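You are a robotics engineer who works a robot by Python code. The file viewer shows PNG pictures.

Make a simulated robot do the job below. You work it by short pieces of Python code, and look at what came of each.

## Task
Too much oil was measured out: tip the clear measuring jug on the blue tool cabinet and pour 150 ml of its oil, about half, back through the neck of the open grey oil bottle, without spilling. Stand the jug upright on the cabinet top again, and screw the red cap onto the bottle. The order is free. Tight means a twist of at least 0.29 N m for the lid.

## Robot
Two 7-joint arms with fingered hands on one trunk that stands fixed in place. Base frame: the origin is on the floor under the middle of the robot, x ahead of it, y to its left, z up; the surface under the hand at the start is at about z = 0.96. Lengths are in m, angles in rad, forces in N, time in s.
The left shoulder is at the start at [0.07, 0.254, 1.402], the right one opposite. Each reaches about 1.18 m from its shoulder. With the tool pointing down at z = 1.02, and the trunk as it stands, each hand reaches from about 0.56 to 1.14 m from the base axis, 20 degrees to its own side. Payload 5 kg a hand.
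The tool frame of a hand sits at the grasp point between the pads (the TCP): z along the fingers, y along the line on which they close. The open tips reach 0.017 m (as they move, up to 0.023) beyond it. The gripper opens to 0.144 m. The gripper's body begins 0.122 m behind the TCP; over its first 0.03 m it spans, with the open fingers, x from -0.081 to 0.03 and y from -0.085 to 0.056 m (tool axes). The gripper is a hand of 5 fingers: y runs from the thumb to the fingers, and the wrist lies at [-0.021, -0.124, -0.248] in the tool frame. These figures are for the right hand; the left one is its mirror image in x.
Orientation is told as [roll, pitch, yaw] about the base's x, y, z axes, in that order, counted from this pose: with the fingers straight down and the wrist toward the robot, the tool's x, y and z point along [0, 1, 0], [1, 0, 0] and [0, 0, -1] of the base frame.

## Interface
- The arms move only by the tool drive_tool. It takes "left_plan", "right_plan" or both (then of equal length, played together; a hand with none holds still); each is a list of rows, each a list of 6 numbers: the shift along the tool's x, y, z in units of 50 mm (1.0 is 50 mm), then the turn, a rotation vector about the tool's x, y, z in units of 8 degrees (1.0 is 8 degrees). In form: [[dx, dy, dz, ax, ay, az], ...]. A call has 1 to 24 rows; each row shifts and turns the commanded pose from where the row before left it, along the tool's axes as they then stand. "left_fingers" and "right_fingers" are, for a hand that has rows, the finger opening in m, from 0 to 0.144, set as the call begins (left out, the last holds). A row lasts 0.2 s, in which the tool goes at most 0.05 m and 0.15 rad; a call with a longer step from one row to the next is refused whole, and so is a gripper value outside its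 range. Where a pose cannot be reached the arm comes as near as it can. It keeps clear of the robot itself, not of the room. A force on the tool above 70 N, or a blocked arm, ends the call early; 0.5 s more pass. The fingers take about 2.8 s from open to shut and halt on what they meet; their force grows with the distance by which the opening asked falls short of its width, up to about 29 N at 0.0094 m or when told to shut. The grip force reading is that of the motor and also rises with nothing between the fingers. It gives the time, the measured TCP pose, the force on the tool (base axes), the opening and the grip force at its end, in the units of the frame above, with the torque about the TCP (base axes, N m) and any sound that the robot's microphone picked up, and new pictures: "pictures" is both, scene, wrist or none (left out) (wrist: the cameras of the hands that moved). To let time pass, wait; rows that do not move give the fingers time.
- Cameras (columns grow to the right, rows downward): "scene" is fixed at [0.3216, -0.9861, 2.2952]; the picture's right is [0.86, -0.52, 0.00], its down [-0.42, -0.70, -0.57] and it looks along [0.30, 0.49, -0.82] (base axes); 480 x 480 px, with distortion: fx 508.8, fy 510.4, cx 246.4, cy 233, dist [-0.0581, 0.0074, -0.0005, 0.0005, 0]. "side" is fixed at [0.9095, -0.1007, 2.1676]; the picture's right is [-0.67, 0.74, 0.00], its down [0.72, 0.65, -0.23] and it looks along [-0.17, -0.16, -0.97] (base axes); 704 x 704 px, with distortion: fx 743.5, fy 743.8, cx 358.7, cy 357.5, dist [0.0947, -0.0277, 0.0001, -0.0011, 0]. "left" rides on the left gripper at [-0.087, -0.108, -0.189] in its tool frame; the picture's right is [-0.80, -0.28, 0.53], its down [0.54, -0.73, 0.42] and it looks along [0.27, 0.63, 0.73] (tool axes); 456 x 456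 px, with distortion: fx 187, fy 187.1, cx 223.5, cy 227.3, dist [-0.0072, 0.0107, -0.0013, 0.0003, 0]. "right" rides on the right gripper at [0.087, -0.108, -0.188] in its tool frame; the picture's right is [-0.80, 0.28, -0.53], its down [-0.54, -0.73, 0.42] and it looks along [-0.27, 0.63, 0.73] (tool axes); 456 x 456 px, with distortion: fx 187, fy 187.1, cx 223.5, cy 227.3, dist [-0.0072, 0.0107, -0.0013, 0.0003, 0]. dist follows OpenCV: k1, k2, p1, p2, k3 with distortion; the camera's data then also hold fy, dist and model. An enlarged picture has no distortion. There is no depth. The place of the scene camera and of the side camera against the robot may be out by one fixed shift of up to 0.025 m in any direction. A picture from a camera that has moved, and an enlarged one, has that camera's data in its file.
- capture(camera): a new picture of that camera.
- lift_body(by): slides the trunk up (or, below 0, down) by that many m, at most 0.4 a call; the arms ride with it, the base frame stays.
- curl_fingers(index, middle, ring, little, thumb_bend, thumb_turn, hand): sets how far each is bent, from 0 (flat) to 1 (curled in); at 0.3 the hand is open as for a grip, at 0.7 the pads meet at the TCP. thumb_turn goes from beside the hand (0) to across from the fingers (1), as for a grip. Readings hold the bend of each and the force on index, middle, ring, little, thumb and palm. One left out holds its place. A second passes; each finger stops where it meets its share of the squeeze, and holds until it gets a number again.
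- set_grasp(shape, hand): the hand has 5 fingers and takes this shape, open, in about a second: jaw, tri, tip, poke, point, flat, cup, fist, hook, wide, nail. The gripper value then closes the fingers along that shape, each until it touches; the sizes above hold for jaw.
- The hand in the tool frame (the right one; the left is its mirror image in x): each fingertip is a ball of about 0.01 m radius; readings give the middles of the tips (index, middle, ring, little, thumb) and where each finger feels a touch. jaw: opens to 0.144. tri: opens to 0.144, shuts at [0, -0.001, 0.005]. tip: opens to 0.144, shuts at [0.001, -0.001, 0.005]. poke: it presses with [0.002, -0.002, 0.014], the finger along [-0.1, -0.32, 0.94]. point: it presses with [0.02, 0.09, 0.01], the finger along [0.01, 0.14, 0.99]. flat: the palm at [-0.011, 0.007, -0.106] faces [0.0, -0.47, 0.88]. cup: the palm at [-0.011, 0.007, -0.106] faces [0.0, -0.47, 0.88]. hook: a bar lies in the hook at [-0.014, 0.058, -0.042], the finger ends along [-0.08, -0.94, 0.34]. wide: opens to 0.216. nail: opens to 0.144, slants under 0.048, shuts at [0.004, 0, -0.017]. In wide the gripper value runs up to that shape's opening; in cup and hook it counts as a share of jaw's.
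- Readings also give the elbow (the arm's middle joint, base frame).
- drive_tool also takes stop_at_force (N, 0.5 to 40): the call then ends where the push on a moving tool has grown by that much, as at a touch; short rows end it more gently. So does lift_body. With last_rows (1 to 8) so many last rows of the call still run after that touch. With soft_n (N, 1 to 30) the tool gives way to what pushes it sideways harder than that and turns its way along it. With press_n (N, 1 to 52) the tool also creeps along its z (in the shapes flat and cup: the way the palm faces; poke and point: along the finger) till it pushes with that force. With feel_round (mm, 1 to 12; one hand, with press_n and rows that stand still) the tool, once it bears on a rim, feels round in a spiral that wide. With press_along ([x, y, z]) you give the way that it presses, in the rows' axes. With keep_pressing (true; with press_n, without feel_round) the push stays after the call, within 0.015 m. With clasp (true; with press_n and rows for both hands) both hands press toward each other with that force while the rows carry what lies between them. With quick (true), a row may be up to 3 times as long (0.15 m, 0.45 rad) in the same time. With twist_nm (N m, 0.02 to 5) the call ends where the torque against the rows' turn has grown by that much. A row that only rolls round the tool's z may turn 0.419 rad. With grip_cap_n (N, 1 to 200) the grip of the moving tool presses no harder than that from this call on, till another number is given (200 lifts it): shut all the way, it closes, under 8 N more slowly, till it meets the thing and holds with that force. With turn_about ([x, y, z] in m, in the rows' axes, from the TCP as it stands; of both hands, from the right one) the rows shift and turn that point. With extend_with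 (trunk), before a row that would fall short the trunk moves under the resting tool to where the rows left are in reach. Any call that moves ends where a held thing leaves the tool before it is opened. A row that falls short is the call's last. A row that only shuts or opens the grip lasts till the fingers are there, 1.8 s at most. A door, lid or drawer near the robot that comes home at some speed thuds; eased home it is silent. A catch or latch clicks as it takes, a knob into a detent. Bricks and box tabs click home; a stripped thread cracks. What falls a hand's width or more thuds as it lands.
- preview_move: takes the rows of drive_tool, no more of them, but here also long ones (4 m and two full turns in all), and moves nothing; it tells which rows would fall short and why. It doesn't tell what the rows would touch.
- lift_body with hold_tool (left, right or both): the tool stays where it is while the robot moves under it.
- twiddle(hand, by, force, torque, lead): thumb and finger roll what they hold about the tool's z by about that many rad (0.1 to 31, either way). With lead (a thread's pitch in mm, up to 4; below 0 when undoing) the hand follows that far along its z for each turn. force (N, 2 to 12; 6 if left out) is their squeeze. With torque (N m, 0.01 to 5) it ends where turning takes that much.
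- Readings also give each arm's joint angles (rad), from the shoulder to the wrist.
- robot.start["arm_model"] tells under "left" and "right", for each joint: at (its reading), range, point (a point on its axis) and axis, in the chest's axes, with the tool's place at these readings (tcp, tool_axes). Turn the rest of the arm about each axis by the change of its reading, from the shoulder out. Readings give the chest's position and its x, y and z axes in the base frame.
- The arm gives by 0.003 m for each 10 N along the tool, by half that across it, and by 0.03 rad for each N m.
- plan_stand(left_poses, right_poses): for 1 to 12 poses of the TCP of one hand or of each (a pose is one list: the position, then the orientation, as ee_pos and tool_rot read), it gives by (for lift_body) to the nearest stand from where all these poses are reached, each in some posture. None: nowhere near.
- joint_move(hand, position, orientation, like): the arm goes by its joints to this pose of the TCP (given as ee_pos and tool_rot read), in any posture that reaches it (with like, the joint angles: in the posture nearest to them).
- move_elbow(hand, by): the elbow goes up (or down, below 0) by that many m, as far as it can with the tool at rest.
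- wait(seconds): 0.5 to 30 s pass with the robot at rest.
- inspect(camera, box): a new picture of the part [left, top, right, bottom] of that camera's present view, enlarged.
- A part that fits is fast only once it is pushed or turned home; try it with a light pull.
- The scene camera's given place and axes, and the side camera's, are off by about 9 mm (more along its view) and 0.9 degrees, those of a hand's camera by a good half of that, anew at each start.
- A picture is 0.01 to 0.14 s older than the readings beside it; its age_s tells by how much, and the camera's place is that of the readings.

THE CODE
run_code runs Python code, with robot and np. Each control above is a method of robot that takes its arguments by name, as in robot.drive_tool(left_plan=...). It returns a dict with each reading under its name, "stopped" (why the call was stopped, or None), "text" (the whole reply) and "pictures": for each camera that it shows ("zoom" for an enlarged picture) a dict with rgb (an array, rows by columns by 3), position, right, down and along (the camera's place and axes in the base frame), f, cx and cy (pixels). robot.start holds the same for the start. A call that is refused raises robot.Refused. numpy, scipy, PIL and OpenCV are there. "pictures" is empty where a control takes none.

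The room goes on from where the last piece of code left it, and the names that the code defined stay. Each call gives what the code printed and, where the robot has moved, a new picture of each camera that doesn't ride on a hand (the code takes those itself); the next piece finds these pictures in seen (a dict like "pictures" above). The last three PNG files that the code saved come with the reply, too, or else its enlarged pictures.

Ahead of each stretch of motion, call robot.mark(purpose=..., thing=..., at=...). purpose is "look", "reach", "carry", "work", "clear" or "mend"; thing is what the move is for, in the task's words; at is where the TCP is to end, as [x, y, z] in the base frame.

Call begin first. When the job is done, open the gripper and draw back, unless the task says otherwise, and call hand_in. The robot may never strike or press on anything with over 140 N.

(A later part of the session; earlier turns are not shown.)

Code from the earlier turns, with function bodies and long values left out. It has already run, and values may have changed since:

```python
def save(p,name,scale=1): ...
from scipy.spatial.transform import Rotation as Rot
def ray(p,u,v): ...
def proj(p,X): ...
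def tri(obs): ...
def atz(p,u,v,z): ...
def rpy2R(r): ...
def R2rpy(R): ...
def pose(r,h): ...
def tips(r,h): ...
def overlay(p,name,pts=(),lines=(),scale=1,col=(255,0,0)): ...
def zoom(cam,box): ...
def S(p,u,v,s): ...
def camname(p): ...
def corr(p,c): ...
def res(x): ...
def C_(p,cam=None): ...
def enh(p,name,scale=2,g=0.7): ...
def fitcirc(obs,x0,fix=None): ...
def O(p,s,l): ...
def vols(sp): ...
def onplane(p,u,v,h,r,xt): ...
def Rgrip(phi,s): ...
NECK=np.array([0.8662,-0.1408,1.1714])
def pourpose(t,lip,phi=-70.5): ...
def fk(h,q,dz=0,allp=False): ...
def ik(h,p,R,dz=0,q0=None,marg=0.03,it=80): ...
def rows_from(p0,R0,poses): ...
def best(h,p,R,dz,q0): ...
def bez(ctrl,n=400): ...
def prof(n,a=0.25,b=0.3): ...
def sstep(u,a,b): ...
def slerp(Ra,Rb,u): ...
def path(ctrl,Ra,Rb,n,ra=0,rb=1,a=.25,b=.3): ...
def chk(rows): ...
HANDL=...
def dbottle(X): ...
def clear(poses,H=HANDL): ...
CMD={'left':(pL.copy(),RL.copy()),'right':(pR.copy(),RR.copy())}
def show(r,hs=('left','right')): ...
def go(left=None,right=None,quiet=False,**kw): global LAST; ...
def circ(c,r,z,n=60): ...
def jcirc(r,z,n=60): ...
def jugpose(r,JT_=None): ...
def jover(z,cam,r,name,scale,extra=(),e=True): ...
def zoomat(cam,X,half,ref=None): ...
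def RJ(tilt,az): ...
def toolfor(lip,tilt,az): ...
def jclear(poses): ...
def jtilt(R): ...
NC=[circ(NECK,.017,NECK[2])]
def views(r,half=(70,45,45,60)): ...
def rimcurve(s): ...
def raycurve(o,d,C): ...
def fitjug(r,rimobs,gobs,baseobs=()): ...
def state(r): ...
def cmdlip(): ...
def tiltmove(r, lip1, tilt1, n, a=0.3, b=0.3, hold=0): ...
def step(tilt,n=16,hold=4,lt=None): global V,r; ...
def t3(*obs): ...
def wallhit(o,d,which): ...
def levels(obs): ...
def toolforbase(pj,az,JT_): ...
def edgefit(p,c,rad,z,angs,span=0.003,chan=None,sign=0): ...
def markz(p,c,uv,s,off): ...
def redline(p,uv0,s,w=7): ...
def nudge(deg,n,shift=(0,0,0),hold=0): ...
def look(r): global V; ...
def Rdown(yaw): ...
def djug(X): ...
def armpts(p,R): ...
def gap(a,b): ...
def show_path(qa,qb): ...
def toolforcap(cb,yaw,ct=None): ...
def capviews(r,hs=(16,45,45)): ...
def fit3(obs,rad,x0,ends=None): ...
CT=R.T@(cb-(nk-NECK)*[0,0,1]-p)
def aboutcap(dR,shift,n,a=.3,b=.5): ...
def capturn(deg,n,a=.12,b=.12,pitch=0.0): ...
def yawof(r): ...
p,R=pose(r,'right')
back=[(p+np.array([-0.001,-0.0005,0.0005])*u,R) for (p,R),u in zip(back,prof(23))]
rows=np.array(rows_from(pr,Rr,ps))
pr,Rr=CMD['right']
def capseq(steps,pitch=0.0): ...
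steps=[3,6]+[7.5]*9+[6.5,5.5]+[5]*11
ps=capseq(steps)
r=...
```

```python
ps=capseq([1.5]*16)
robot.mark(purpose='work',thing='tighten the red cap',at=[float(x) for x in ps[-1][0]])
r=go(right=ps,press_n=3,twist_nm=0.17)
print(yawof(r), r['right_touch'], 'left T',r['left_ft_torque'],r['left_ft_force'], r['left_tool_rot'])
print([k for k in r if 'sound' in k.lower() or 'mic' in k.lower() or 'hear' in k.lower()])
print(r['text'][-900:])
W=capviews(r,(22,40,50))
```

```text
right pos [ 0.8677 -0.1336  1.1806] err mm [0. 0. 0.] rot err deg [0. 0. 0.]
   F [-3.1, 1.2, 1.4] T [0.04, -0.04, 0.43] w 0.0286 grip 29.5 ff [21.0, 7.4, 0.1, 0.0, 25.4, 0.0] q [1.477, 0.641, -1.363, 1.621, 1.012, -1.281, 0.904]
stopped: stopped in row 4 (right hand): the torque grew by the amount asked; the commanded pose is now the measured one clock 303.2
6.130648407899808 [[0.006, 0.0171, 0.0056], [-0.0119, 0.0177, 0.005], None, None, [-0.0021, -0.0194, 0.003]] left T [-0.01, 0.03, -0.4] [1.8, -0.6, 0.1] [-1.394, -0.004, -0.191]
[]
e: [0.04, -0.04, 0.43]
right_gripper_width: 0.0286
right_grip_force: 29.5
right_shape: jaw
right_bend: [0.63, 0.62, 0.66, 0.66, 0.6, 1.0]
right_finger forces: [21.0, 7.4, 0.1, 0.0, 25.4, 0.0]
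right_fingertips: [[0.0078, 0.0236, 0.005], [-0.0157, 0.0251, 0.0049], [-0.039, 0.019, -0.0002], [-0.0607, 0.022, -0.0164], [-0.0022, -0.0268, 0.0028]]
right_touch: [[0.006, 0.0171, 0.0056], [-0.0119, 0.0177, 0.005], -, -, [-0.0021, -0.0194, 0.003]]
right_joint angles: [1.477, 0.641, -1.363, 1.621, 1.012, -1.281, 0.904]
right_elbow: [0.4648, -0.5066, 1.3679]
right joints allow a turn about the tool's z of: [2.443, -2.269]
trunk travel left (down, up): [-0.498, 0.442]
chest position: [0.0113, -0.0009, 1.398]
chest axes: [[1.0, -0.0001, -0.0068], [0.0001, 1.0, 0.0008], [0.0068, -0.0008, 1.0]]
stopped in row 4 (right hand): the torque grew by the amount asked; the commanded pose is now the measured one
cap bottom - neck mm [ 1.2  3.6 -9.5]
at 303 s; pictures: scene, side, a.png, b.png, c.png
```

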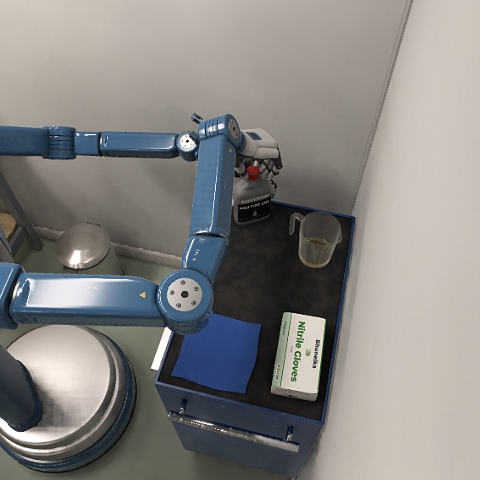

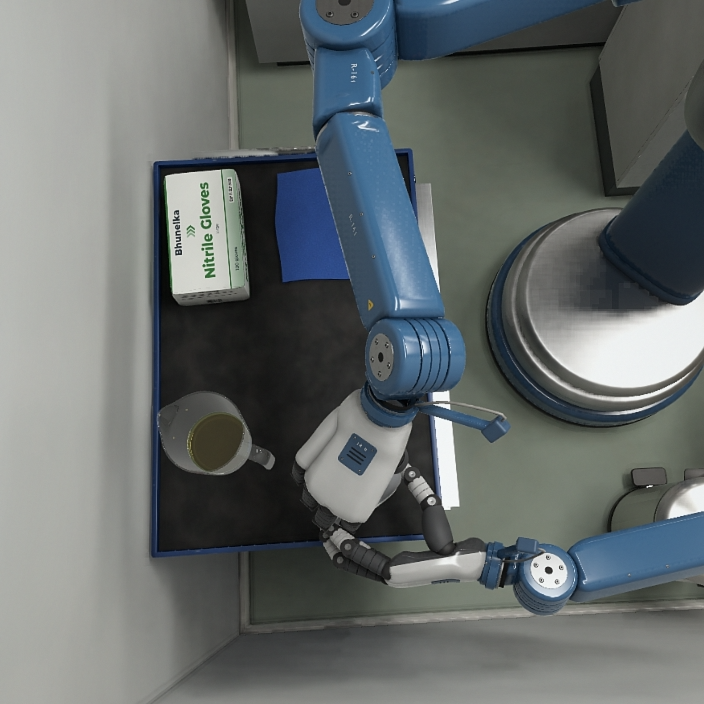

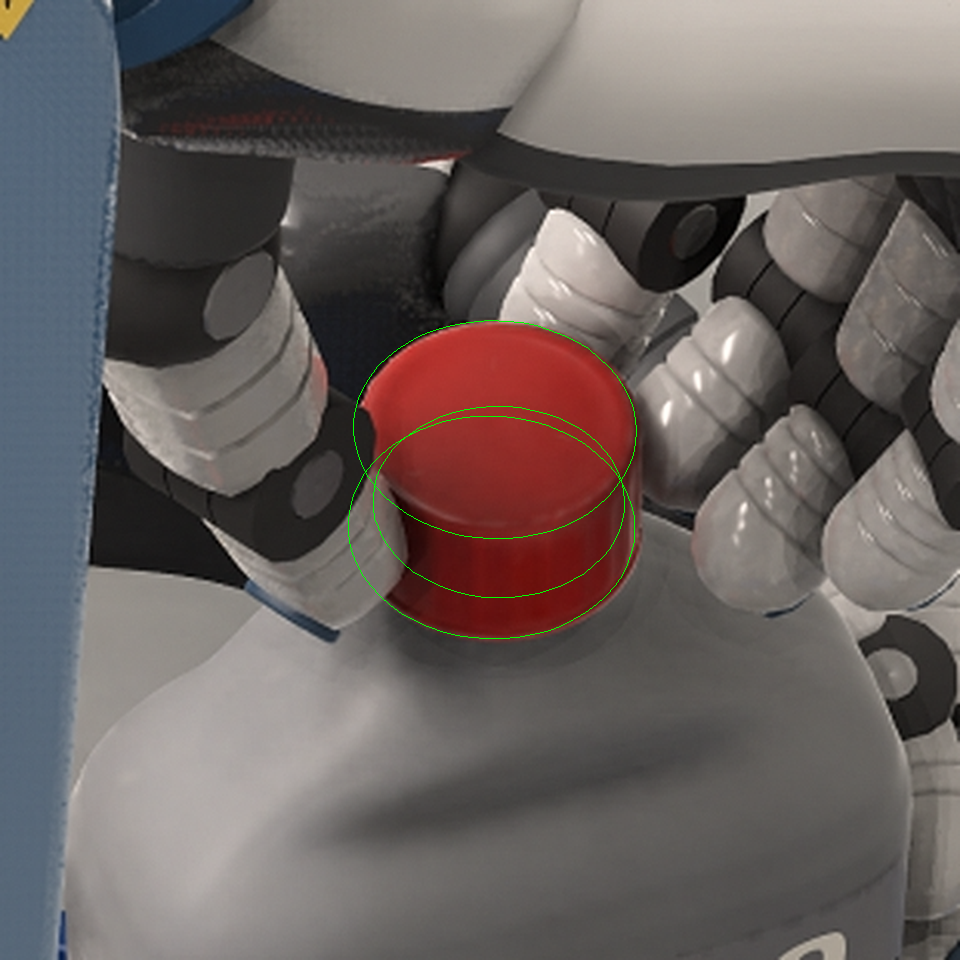

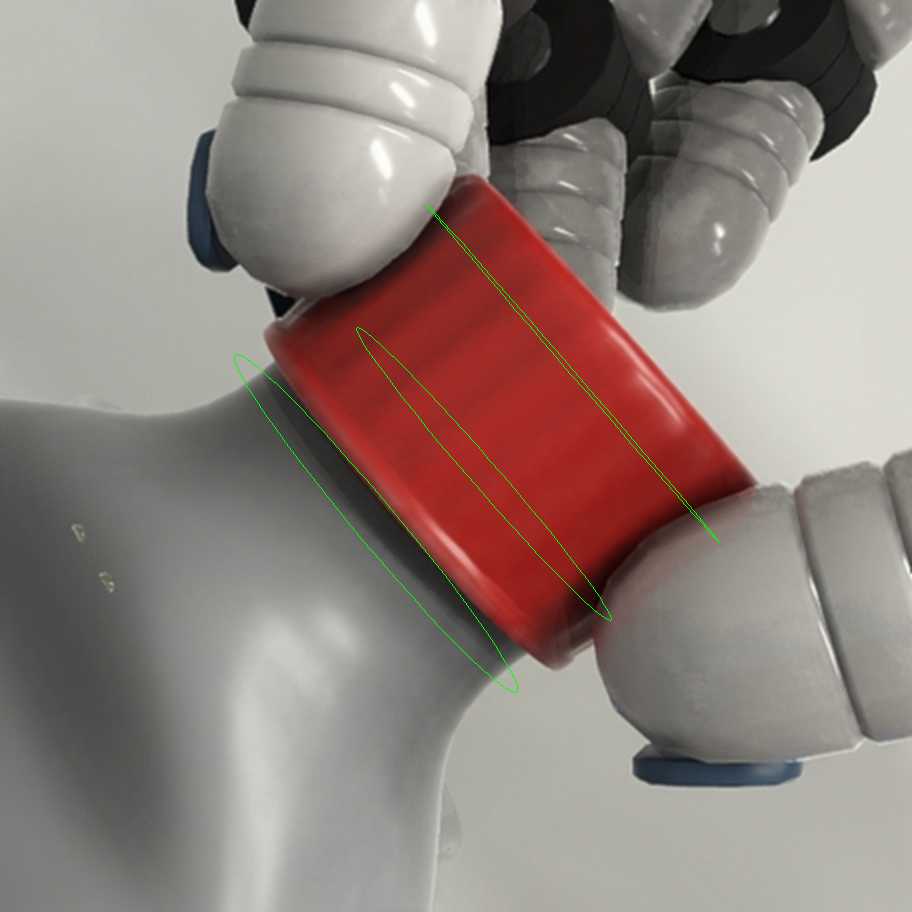

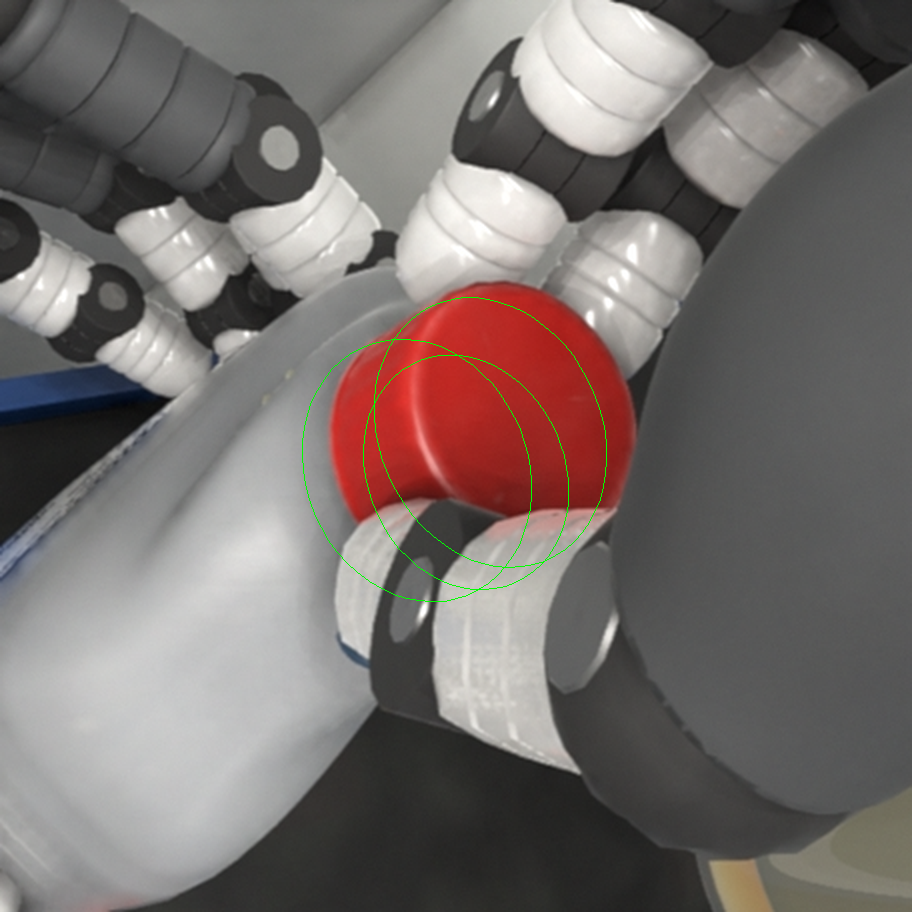

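```python
pr,Rr=CMD['right']
end=np.array([0.77,-0.22,1.33])
ctrl=np.array([pr,pr+[0,0,0.10],pr+[-0.02,-0.02,0.15],end])
from math import comb
def bez(ctrl,u): 
    n=len(ctrl)-1; return sum(comb(n,i)*u**i*(1-u)**(n-i)*ctrl[i] for i in range(n+1))
ps=[(pr,Rr)]+[(bez(ctrl,u),Rr) for u in prof(11,.35,.35)]
rows=np.array(rows_from(pr,Rr,ps)); print(np.linalg.norm(rows[:,:3],axis=1)*50)
print(robot.preview_move(right_plan=rows.tolist())['text'][:400])
robot.mark(purpose='clear',thing='let go of the red cap',at=[float(x) for x in end])
r=go(right=ps,right_fingers=0.07)
show(r,['left'])
CC=np.array([0.8675,-0.139,1.175])
for k,h,n_ in (('scene',25,'a'),('left',45,'b'),('side',40,'c')):
    z=zoomat(k,CC,h); overlay(C_(z),n_+'.png',[],NC,scale=2); W[k]=z
```

```text
[ 0.      5.3953 15.5987 24.0923 30.0209 28.9769 26.7269 27.4768 28.3848 23.4566 15.6283  5.492 ]
every row is in reach
right fingertips at the last pose, as now bent (base frame): [[0.791, -0.208, 1.326], [0.795, -0.232, 1.326], [0.791, -0.255, 1.33], [0.796, -0.276, 1.347], [0.742, -0.223, 1.328]]
right pos [ 0.7669 -0.2173  1.3298] err mm [-3.1  2.7 -0.2] rot err deg [ 0.05  0.06 -0.69]
   F [0.6, 0.3, -0.8] T [-0.01, -0.02, -0.01] w 0.0695 grip 0.1 ff [0.1, 0.0, 0.1, 0.1, 0.0, 0.0] q [1.613, 0.859, -1.223, 1.871, 1.206, -1.494, 0.885]
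stopped: None clock 307.5
left pos [ 0.8661 -0.1369  1.0667] err mm [-0.7  0.  -4. ] rot err deg [ 0.03 -0.24 -0.96]
   F [-0.7, 0.3, -0.1] T [0.02, -0.09, -0.01] w 0.104 grip 29.2 ff [17.5, 8.1, 3.7, 0.0, 29.3, 0.0] q [0.805, 0.293, -0.88, 1.194, 1.972, -0.504, 0.211]
stopped: None clock 307.5
Traceback (most recent call last):
  File "code85", line 15, in <module>
    z=zoomat(k,CC,h); overlay(C_(z),n_+'.png',[],NC,scale=2); W[k]=z
  File "code22", line 15, in zoomat
    u,v=proj(C_(ref,cam),X)[0]; W=ref['rgb'].shape[0]
             ~~^^^^^^^^^
  File "code8", line 58, in C_
    def C_(p,cam=None): return corr(p,CC[cam or camname(p)])
                                      ~~^^^^^^^^^^^^^^^^^^^
IndexError: only integers, slices (`:`), ellipsis (`...`), numpy.newaxis (`None`) and integer or boolean arrays are valid indices
at 308 s; pictures: scene, side
```

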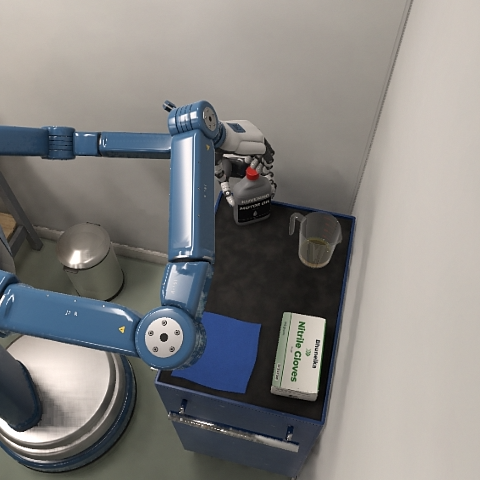

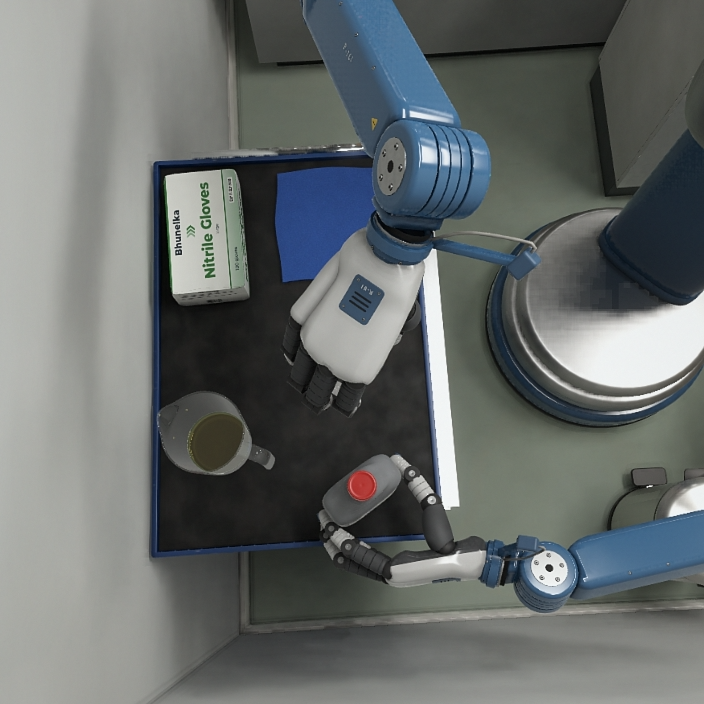

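```python
from PIL import Image
import cv2
CAPC=np.array([0.8675,-0.139,1.172])
def rawuv(p,X):
    d=np.array(X)-np.array(p['position']); z=d@np.array(p['along'])
    return p['cx']+p['f']*(d@np.array(p['right']))/z, p['cy']+p['f']*(d@np.array(p['down']))/z
L=robot.capture(camera='left')['pictures']['left']
u,v=rawuv(L,CAPC); print(u,v)
zl=robot.inspect(camera='left',box=[int(u-45),int(v-45),int(u+45),int(v+45)])['pictures']['zoom']
Image.fromarray(np.uint8(zl['rgb'])).resize((900,900),Image.BICUBIC).save('a.png')
Rr_=robot.capture(camera='right')['pictures']['right']
u,v=rawuv(Rr_,CAPC); print(u,v)
zr=robot.inspect(camera='right',box=[int(u-38),int(v-38),int(u+38),int(v+38)])['pictures']['zoom']
Image.fromarray(np.uint8(zr['rgb'])).resize((900,900),Image.BICUBIC).save('b.png')
zs=robot.inspect(camera='scene',box=[213,155,293,235])['pictures']['zoom']
Image.fromarray(np.uint8(zs['rgb'])).resize((900,900),Image.BICUBIC).save('c.png')
```

```text
294.29551184464333 210.5482788697667
172.7579120689948 229.02323642583434
at 308 s; pictures: a.png, b.png, c.png
```

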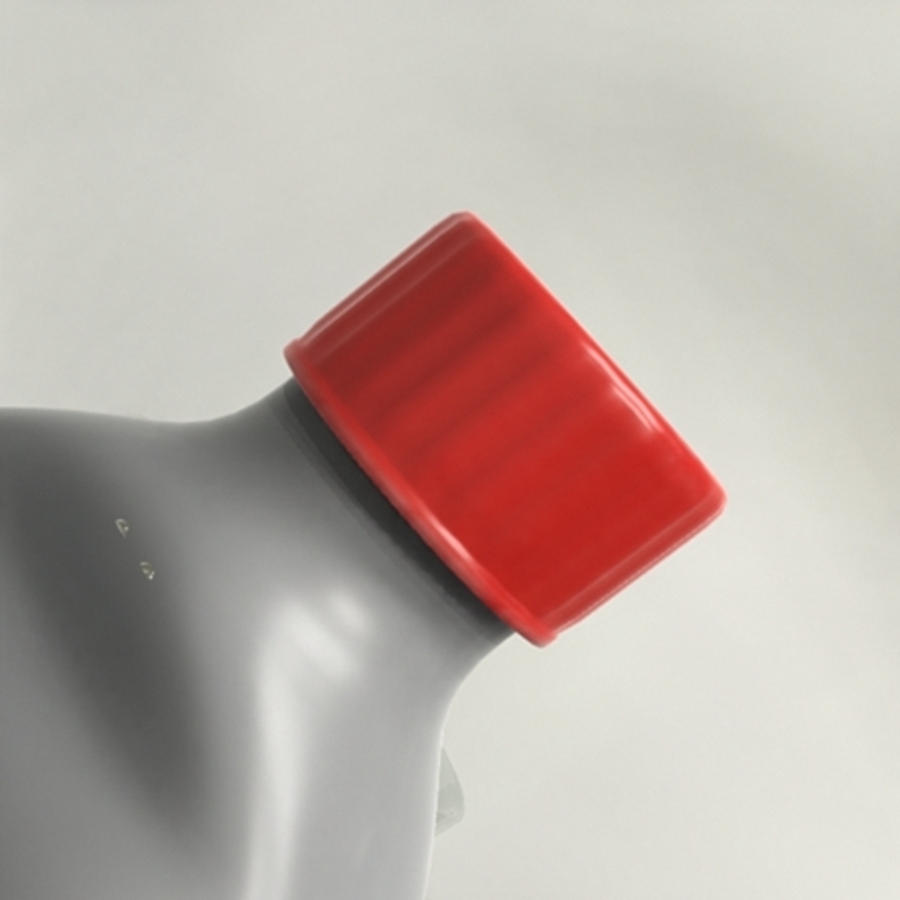

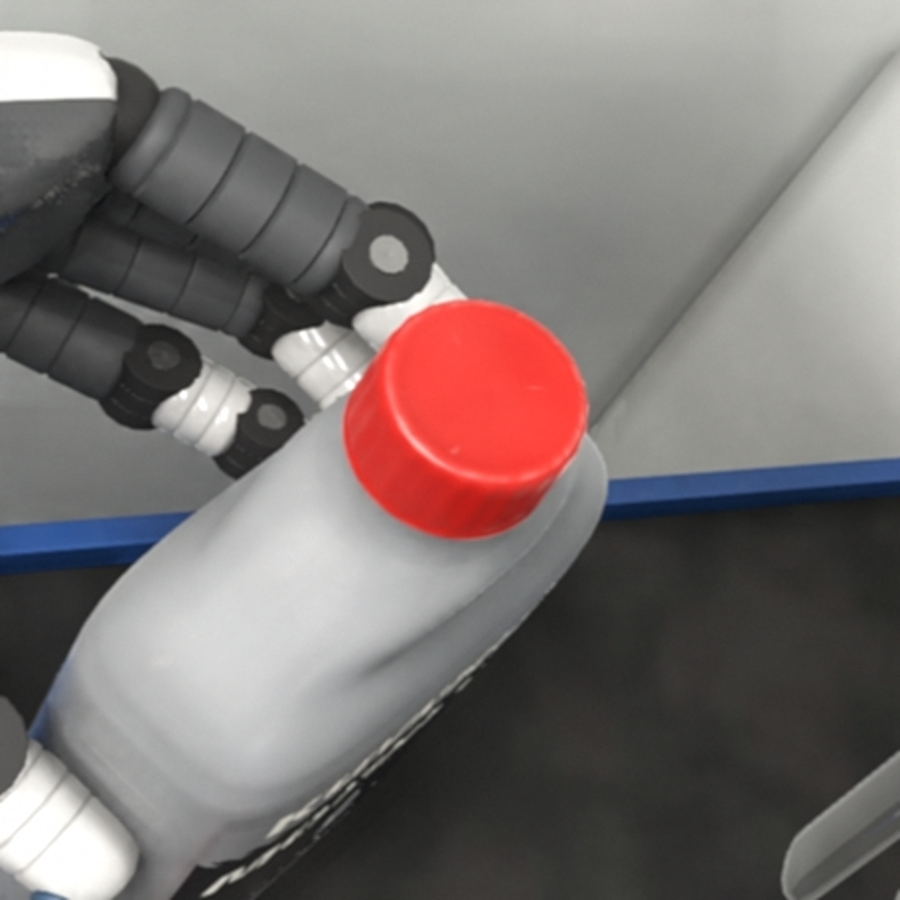

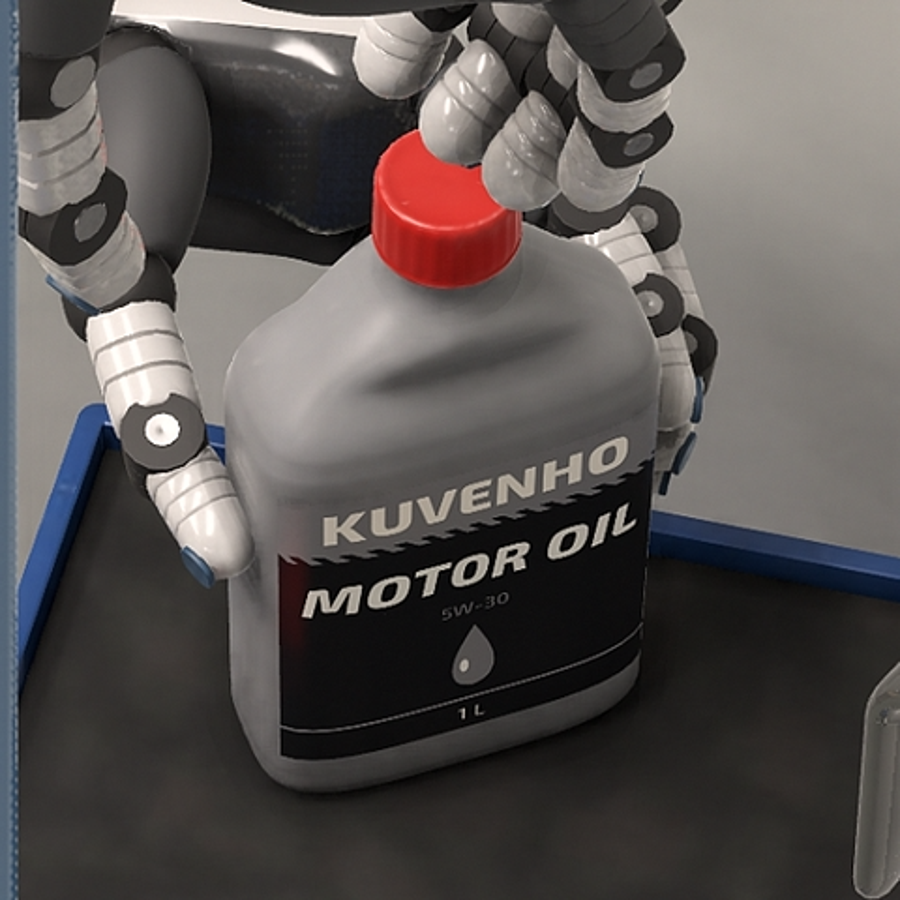

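```python
pl,Rl=CMD['left']; zl_=Rl[:,2]
endL=np.array([0.835,-0.015,1.12])
ctrl=np.array([pl,pl-0.075*zl_,pl-0.115*zl_+[0,0,0.005],endL])
psL=[(pl,Rl)]+[(bez(ctrl,u),Rl) for u in prof(10,.35,.35)]
rows=np.array(rows_from(pl,Rl,psL)); print(np.round(np.cumsum(rows[:,:3],0)*50,1))
print(robot.preview_move(left_plan=rows.tolist())['text'][:400])
pts=np.array([[0,0.103,0],[0,0.103,-0.06],[0,0.06,-0.15],[0.08,0.06,-0.15],[0.021,-0.08,-0.27],[0,0.0,-0.2]])
print('wall gap',[round(float(0.80-max(0.707*(q[0]+q[1]) for q in p+pts@R.T)),3) for p,R in psL])
try: print(clear(psL,HANDL))
except Exception as e: print(e)
```

```text
[[   0.     0.     0. ]
 [  -0.    -0.    -4.8]
 [  -0.1   -0.   -18.8]
 [  -0.7   -0.4  -40.1]
 [  -2.4   -2.2  -65.8]
 [  -5.4   -6.4  -86.8]
 [ -10.1  -14.2 -103. ]
 [ -16.7  -26.6 -114.4]
 [ -22.8  -38.9 -119.6]
 [ -27.   -47.9 -121.5]
 [ -28.6  -51.1 -122. ]]
every row is in reach
left fingertips at the last pose, as now bent (base frame): [[0.9, -0.033, 1.123], [0.902, -0.029, 1.1], [0.903, -0.02, 1.078], [0.905, 0.003, 1.06], [0.773, -0.007, 1.115]]
wall gap [0.112, 0.108, 0.097, 0.08, 0.061, 0.047, 0.039, 0.038, 0.042, 0.046, 0.048]
[0.011 0.011 0.011 0.011 0.026 0.042 0.055 0.065 0.069 0.07  0.07 ]
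at 308 s; pictures: scene, side
```

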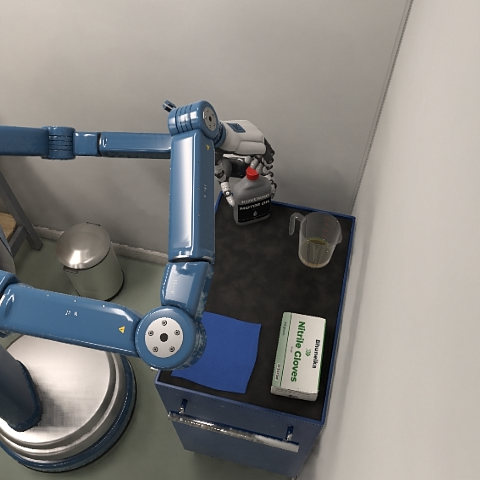

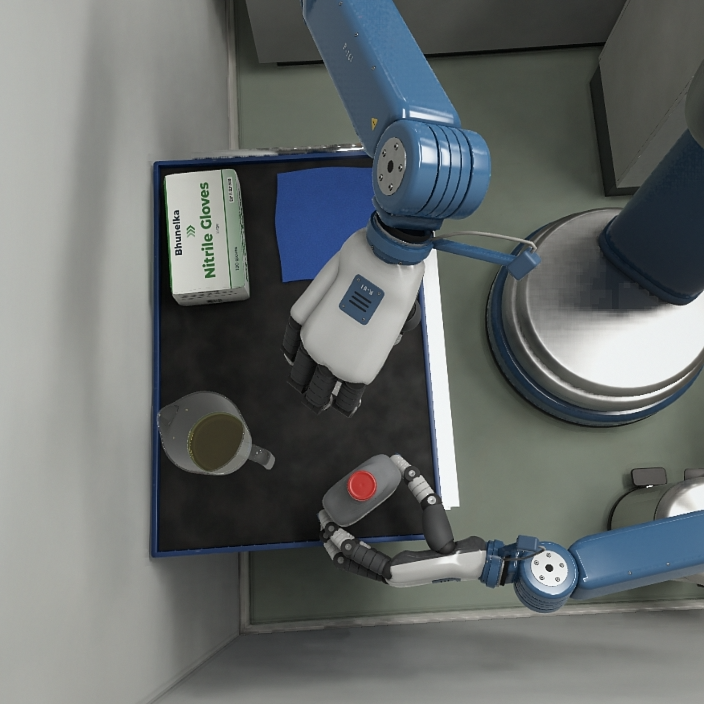

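```python
endL=np.array([0.805,-0.028,1.125])
ctrl=np.array([pl,pl-0.07*zl_,pl-0.105*zl_+[-0.003,0,0.005],endL])
psL=[(pl,Rl)]+[(bez(ctrl,u),Rl) for u in prof(10,.35,.35)]
rows=np.array(rows_from(pl,Rl,psL))
pv=robot.preview_move(left_plan=rows.tolist())['text']; print(pv[:200])
wg=[round(float(0.80-max(0.707*(q[0]+q[1]) for q in p+pts@R.T)),3) for p,R in psL]; cl=clear(psL,HANDL); print(wg,cl)
if pv.startswith('every row') and min(wg)>0.04 and min(cl)>0.009:
    robot.mark(purpose='clear',thing='let go of the oil bottle',at=[float(x) for x in endL])
    r=go(left=psL,left_fingers=0.144)
zs=robot.inspect(camera='scene',box=[215,150,355,290])['pictures']['zoom']
Image.fromarray(np.uint8(zs['rgb'])).resize((900,900),Image.BICUBIC).save('a.png')
zs=robot.inspect(camera='side',box=[145,310,445,610])['pictures']['zoom']
Image.fromarray(np.uint8(zs['rgb'])).resize((900,900),Image.BICUBIC).save('b.png')
Image.fromarray(np.uint8(robot.capture(camera='left')['pictures']['left']['rgb'])).resize((900,900),Image.BICUBIC).save('c.png')
```

```text
every row is in reach
left fingertips at the last pose, as now bent (base frame): [[0.87, -0.045, 1.128], [0.872, -0.041, 1.105], [0.873, -0.032, 1.083], [0.875, -0.01, 1.065], [0.743, -0.019, 1.12]]
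[0.112, 0.108, 0.098, 0.083, 0.066, 0.056, 0.053, 0.058, 0.067, 0.075, 0.078] [0.011 0.011 0.011 0.01  0.02  0.033 0.044 0.051 0.053 0.053 0.053]
left pos [ 0.8053 -0.0249  1.1198] err mm [ 0.3  3.1 -5.2] rot err deg [ 0.21 -0.21 -0.84]
   F [0.5, -0.6, -0.3] T [0.0, 0.0, 0.01] w 0.1373 grip 0.1 ff [0.1, 0.1, 0.0, 0.0, 0.0, 0.1] q [0.763, 0.586, -0.881, 1.534, 1.958, -0.482, 0.405]
stopped: None clock 314.9
at 316 s; pictures: scene, side, a.png, b.png, c.png
```

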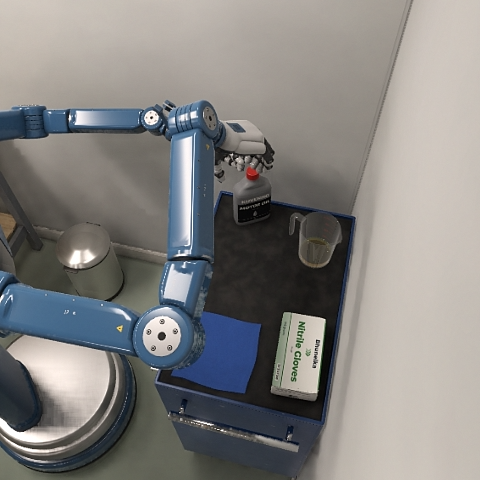

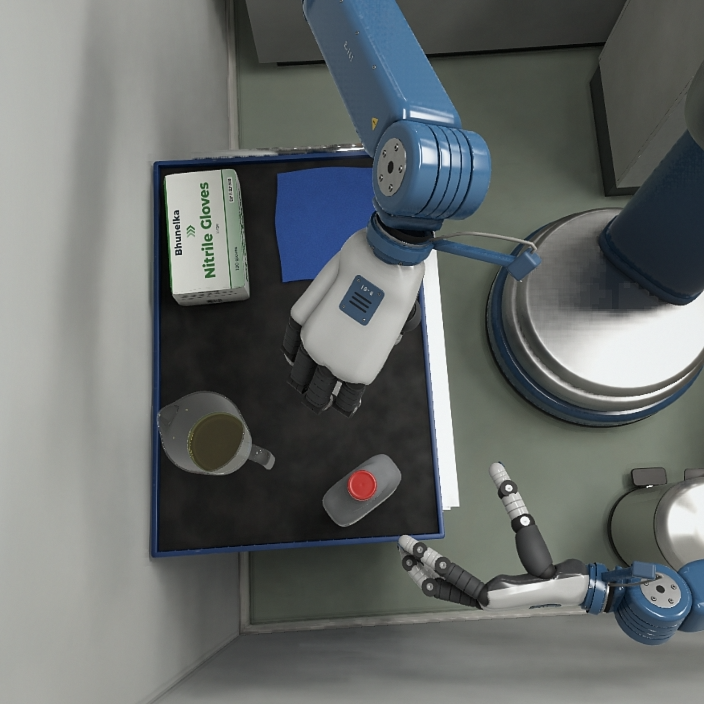

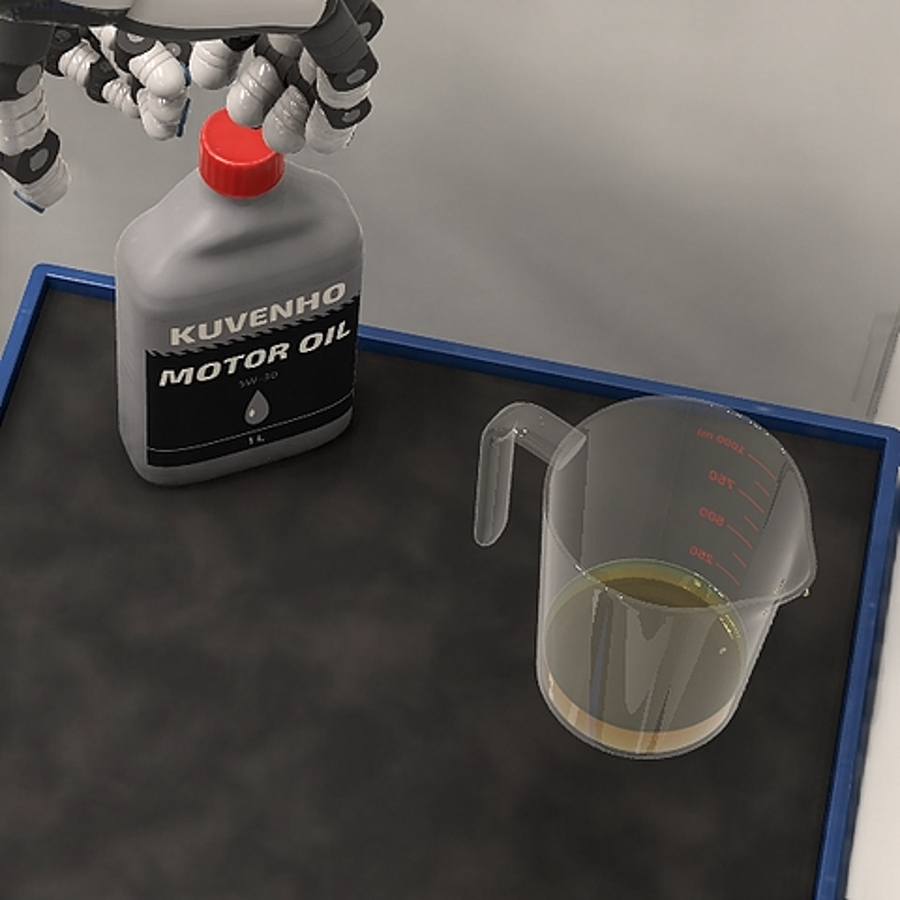

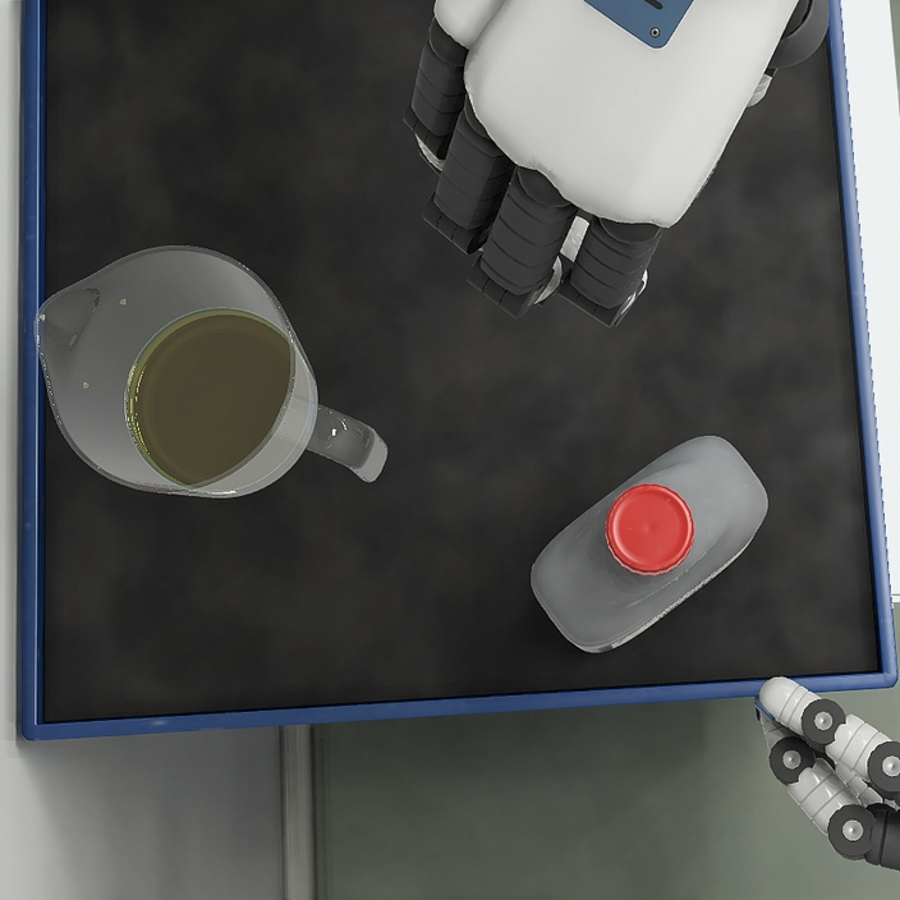

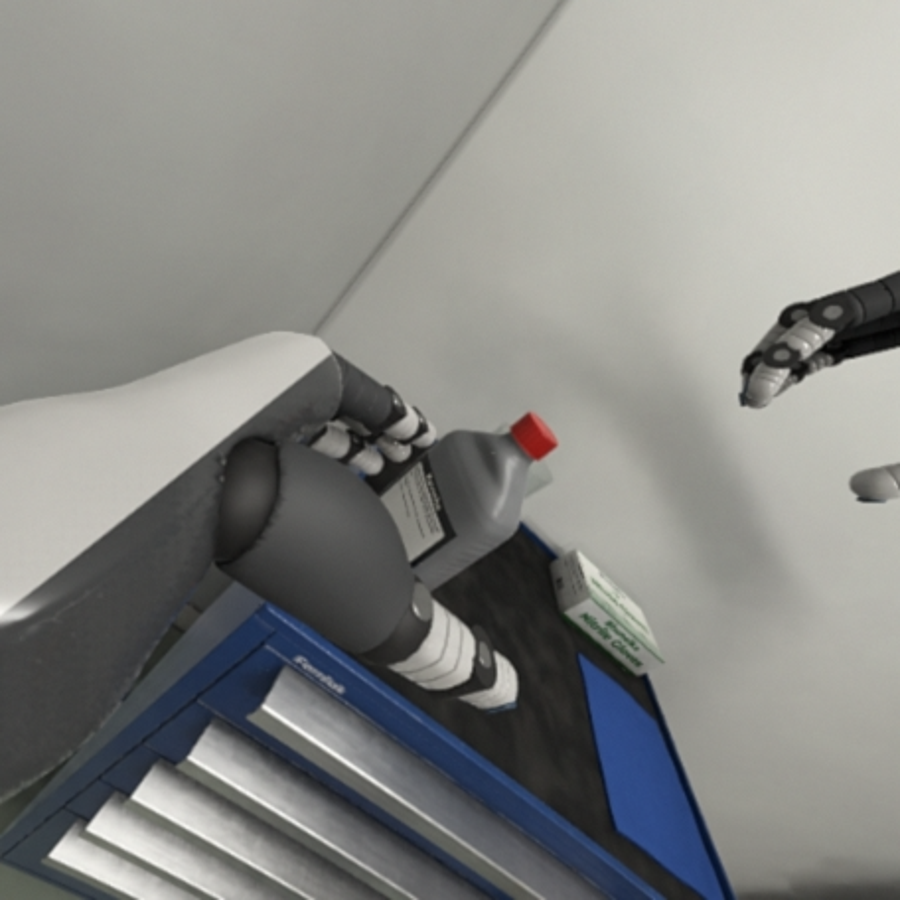

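Request:
hand_in()

```text
Handed in.
```

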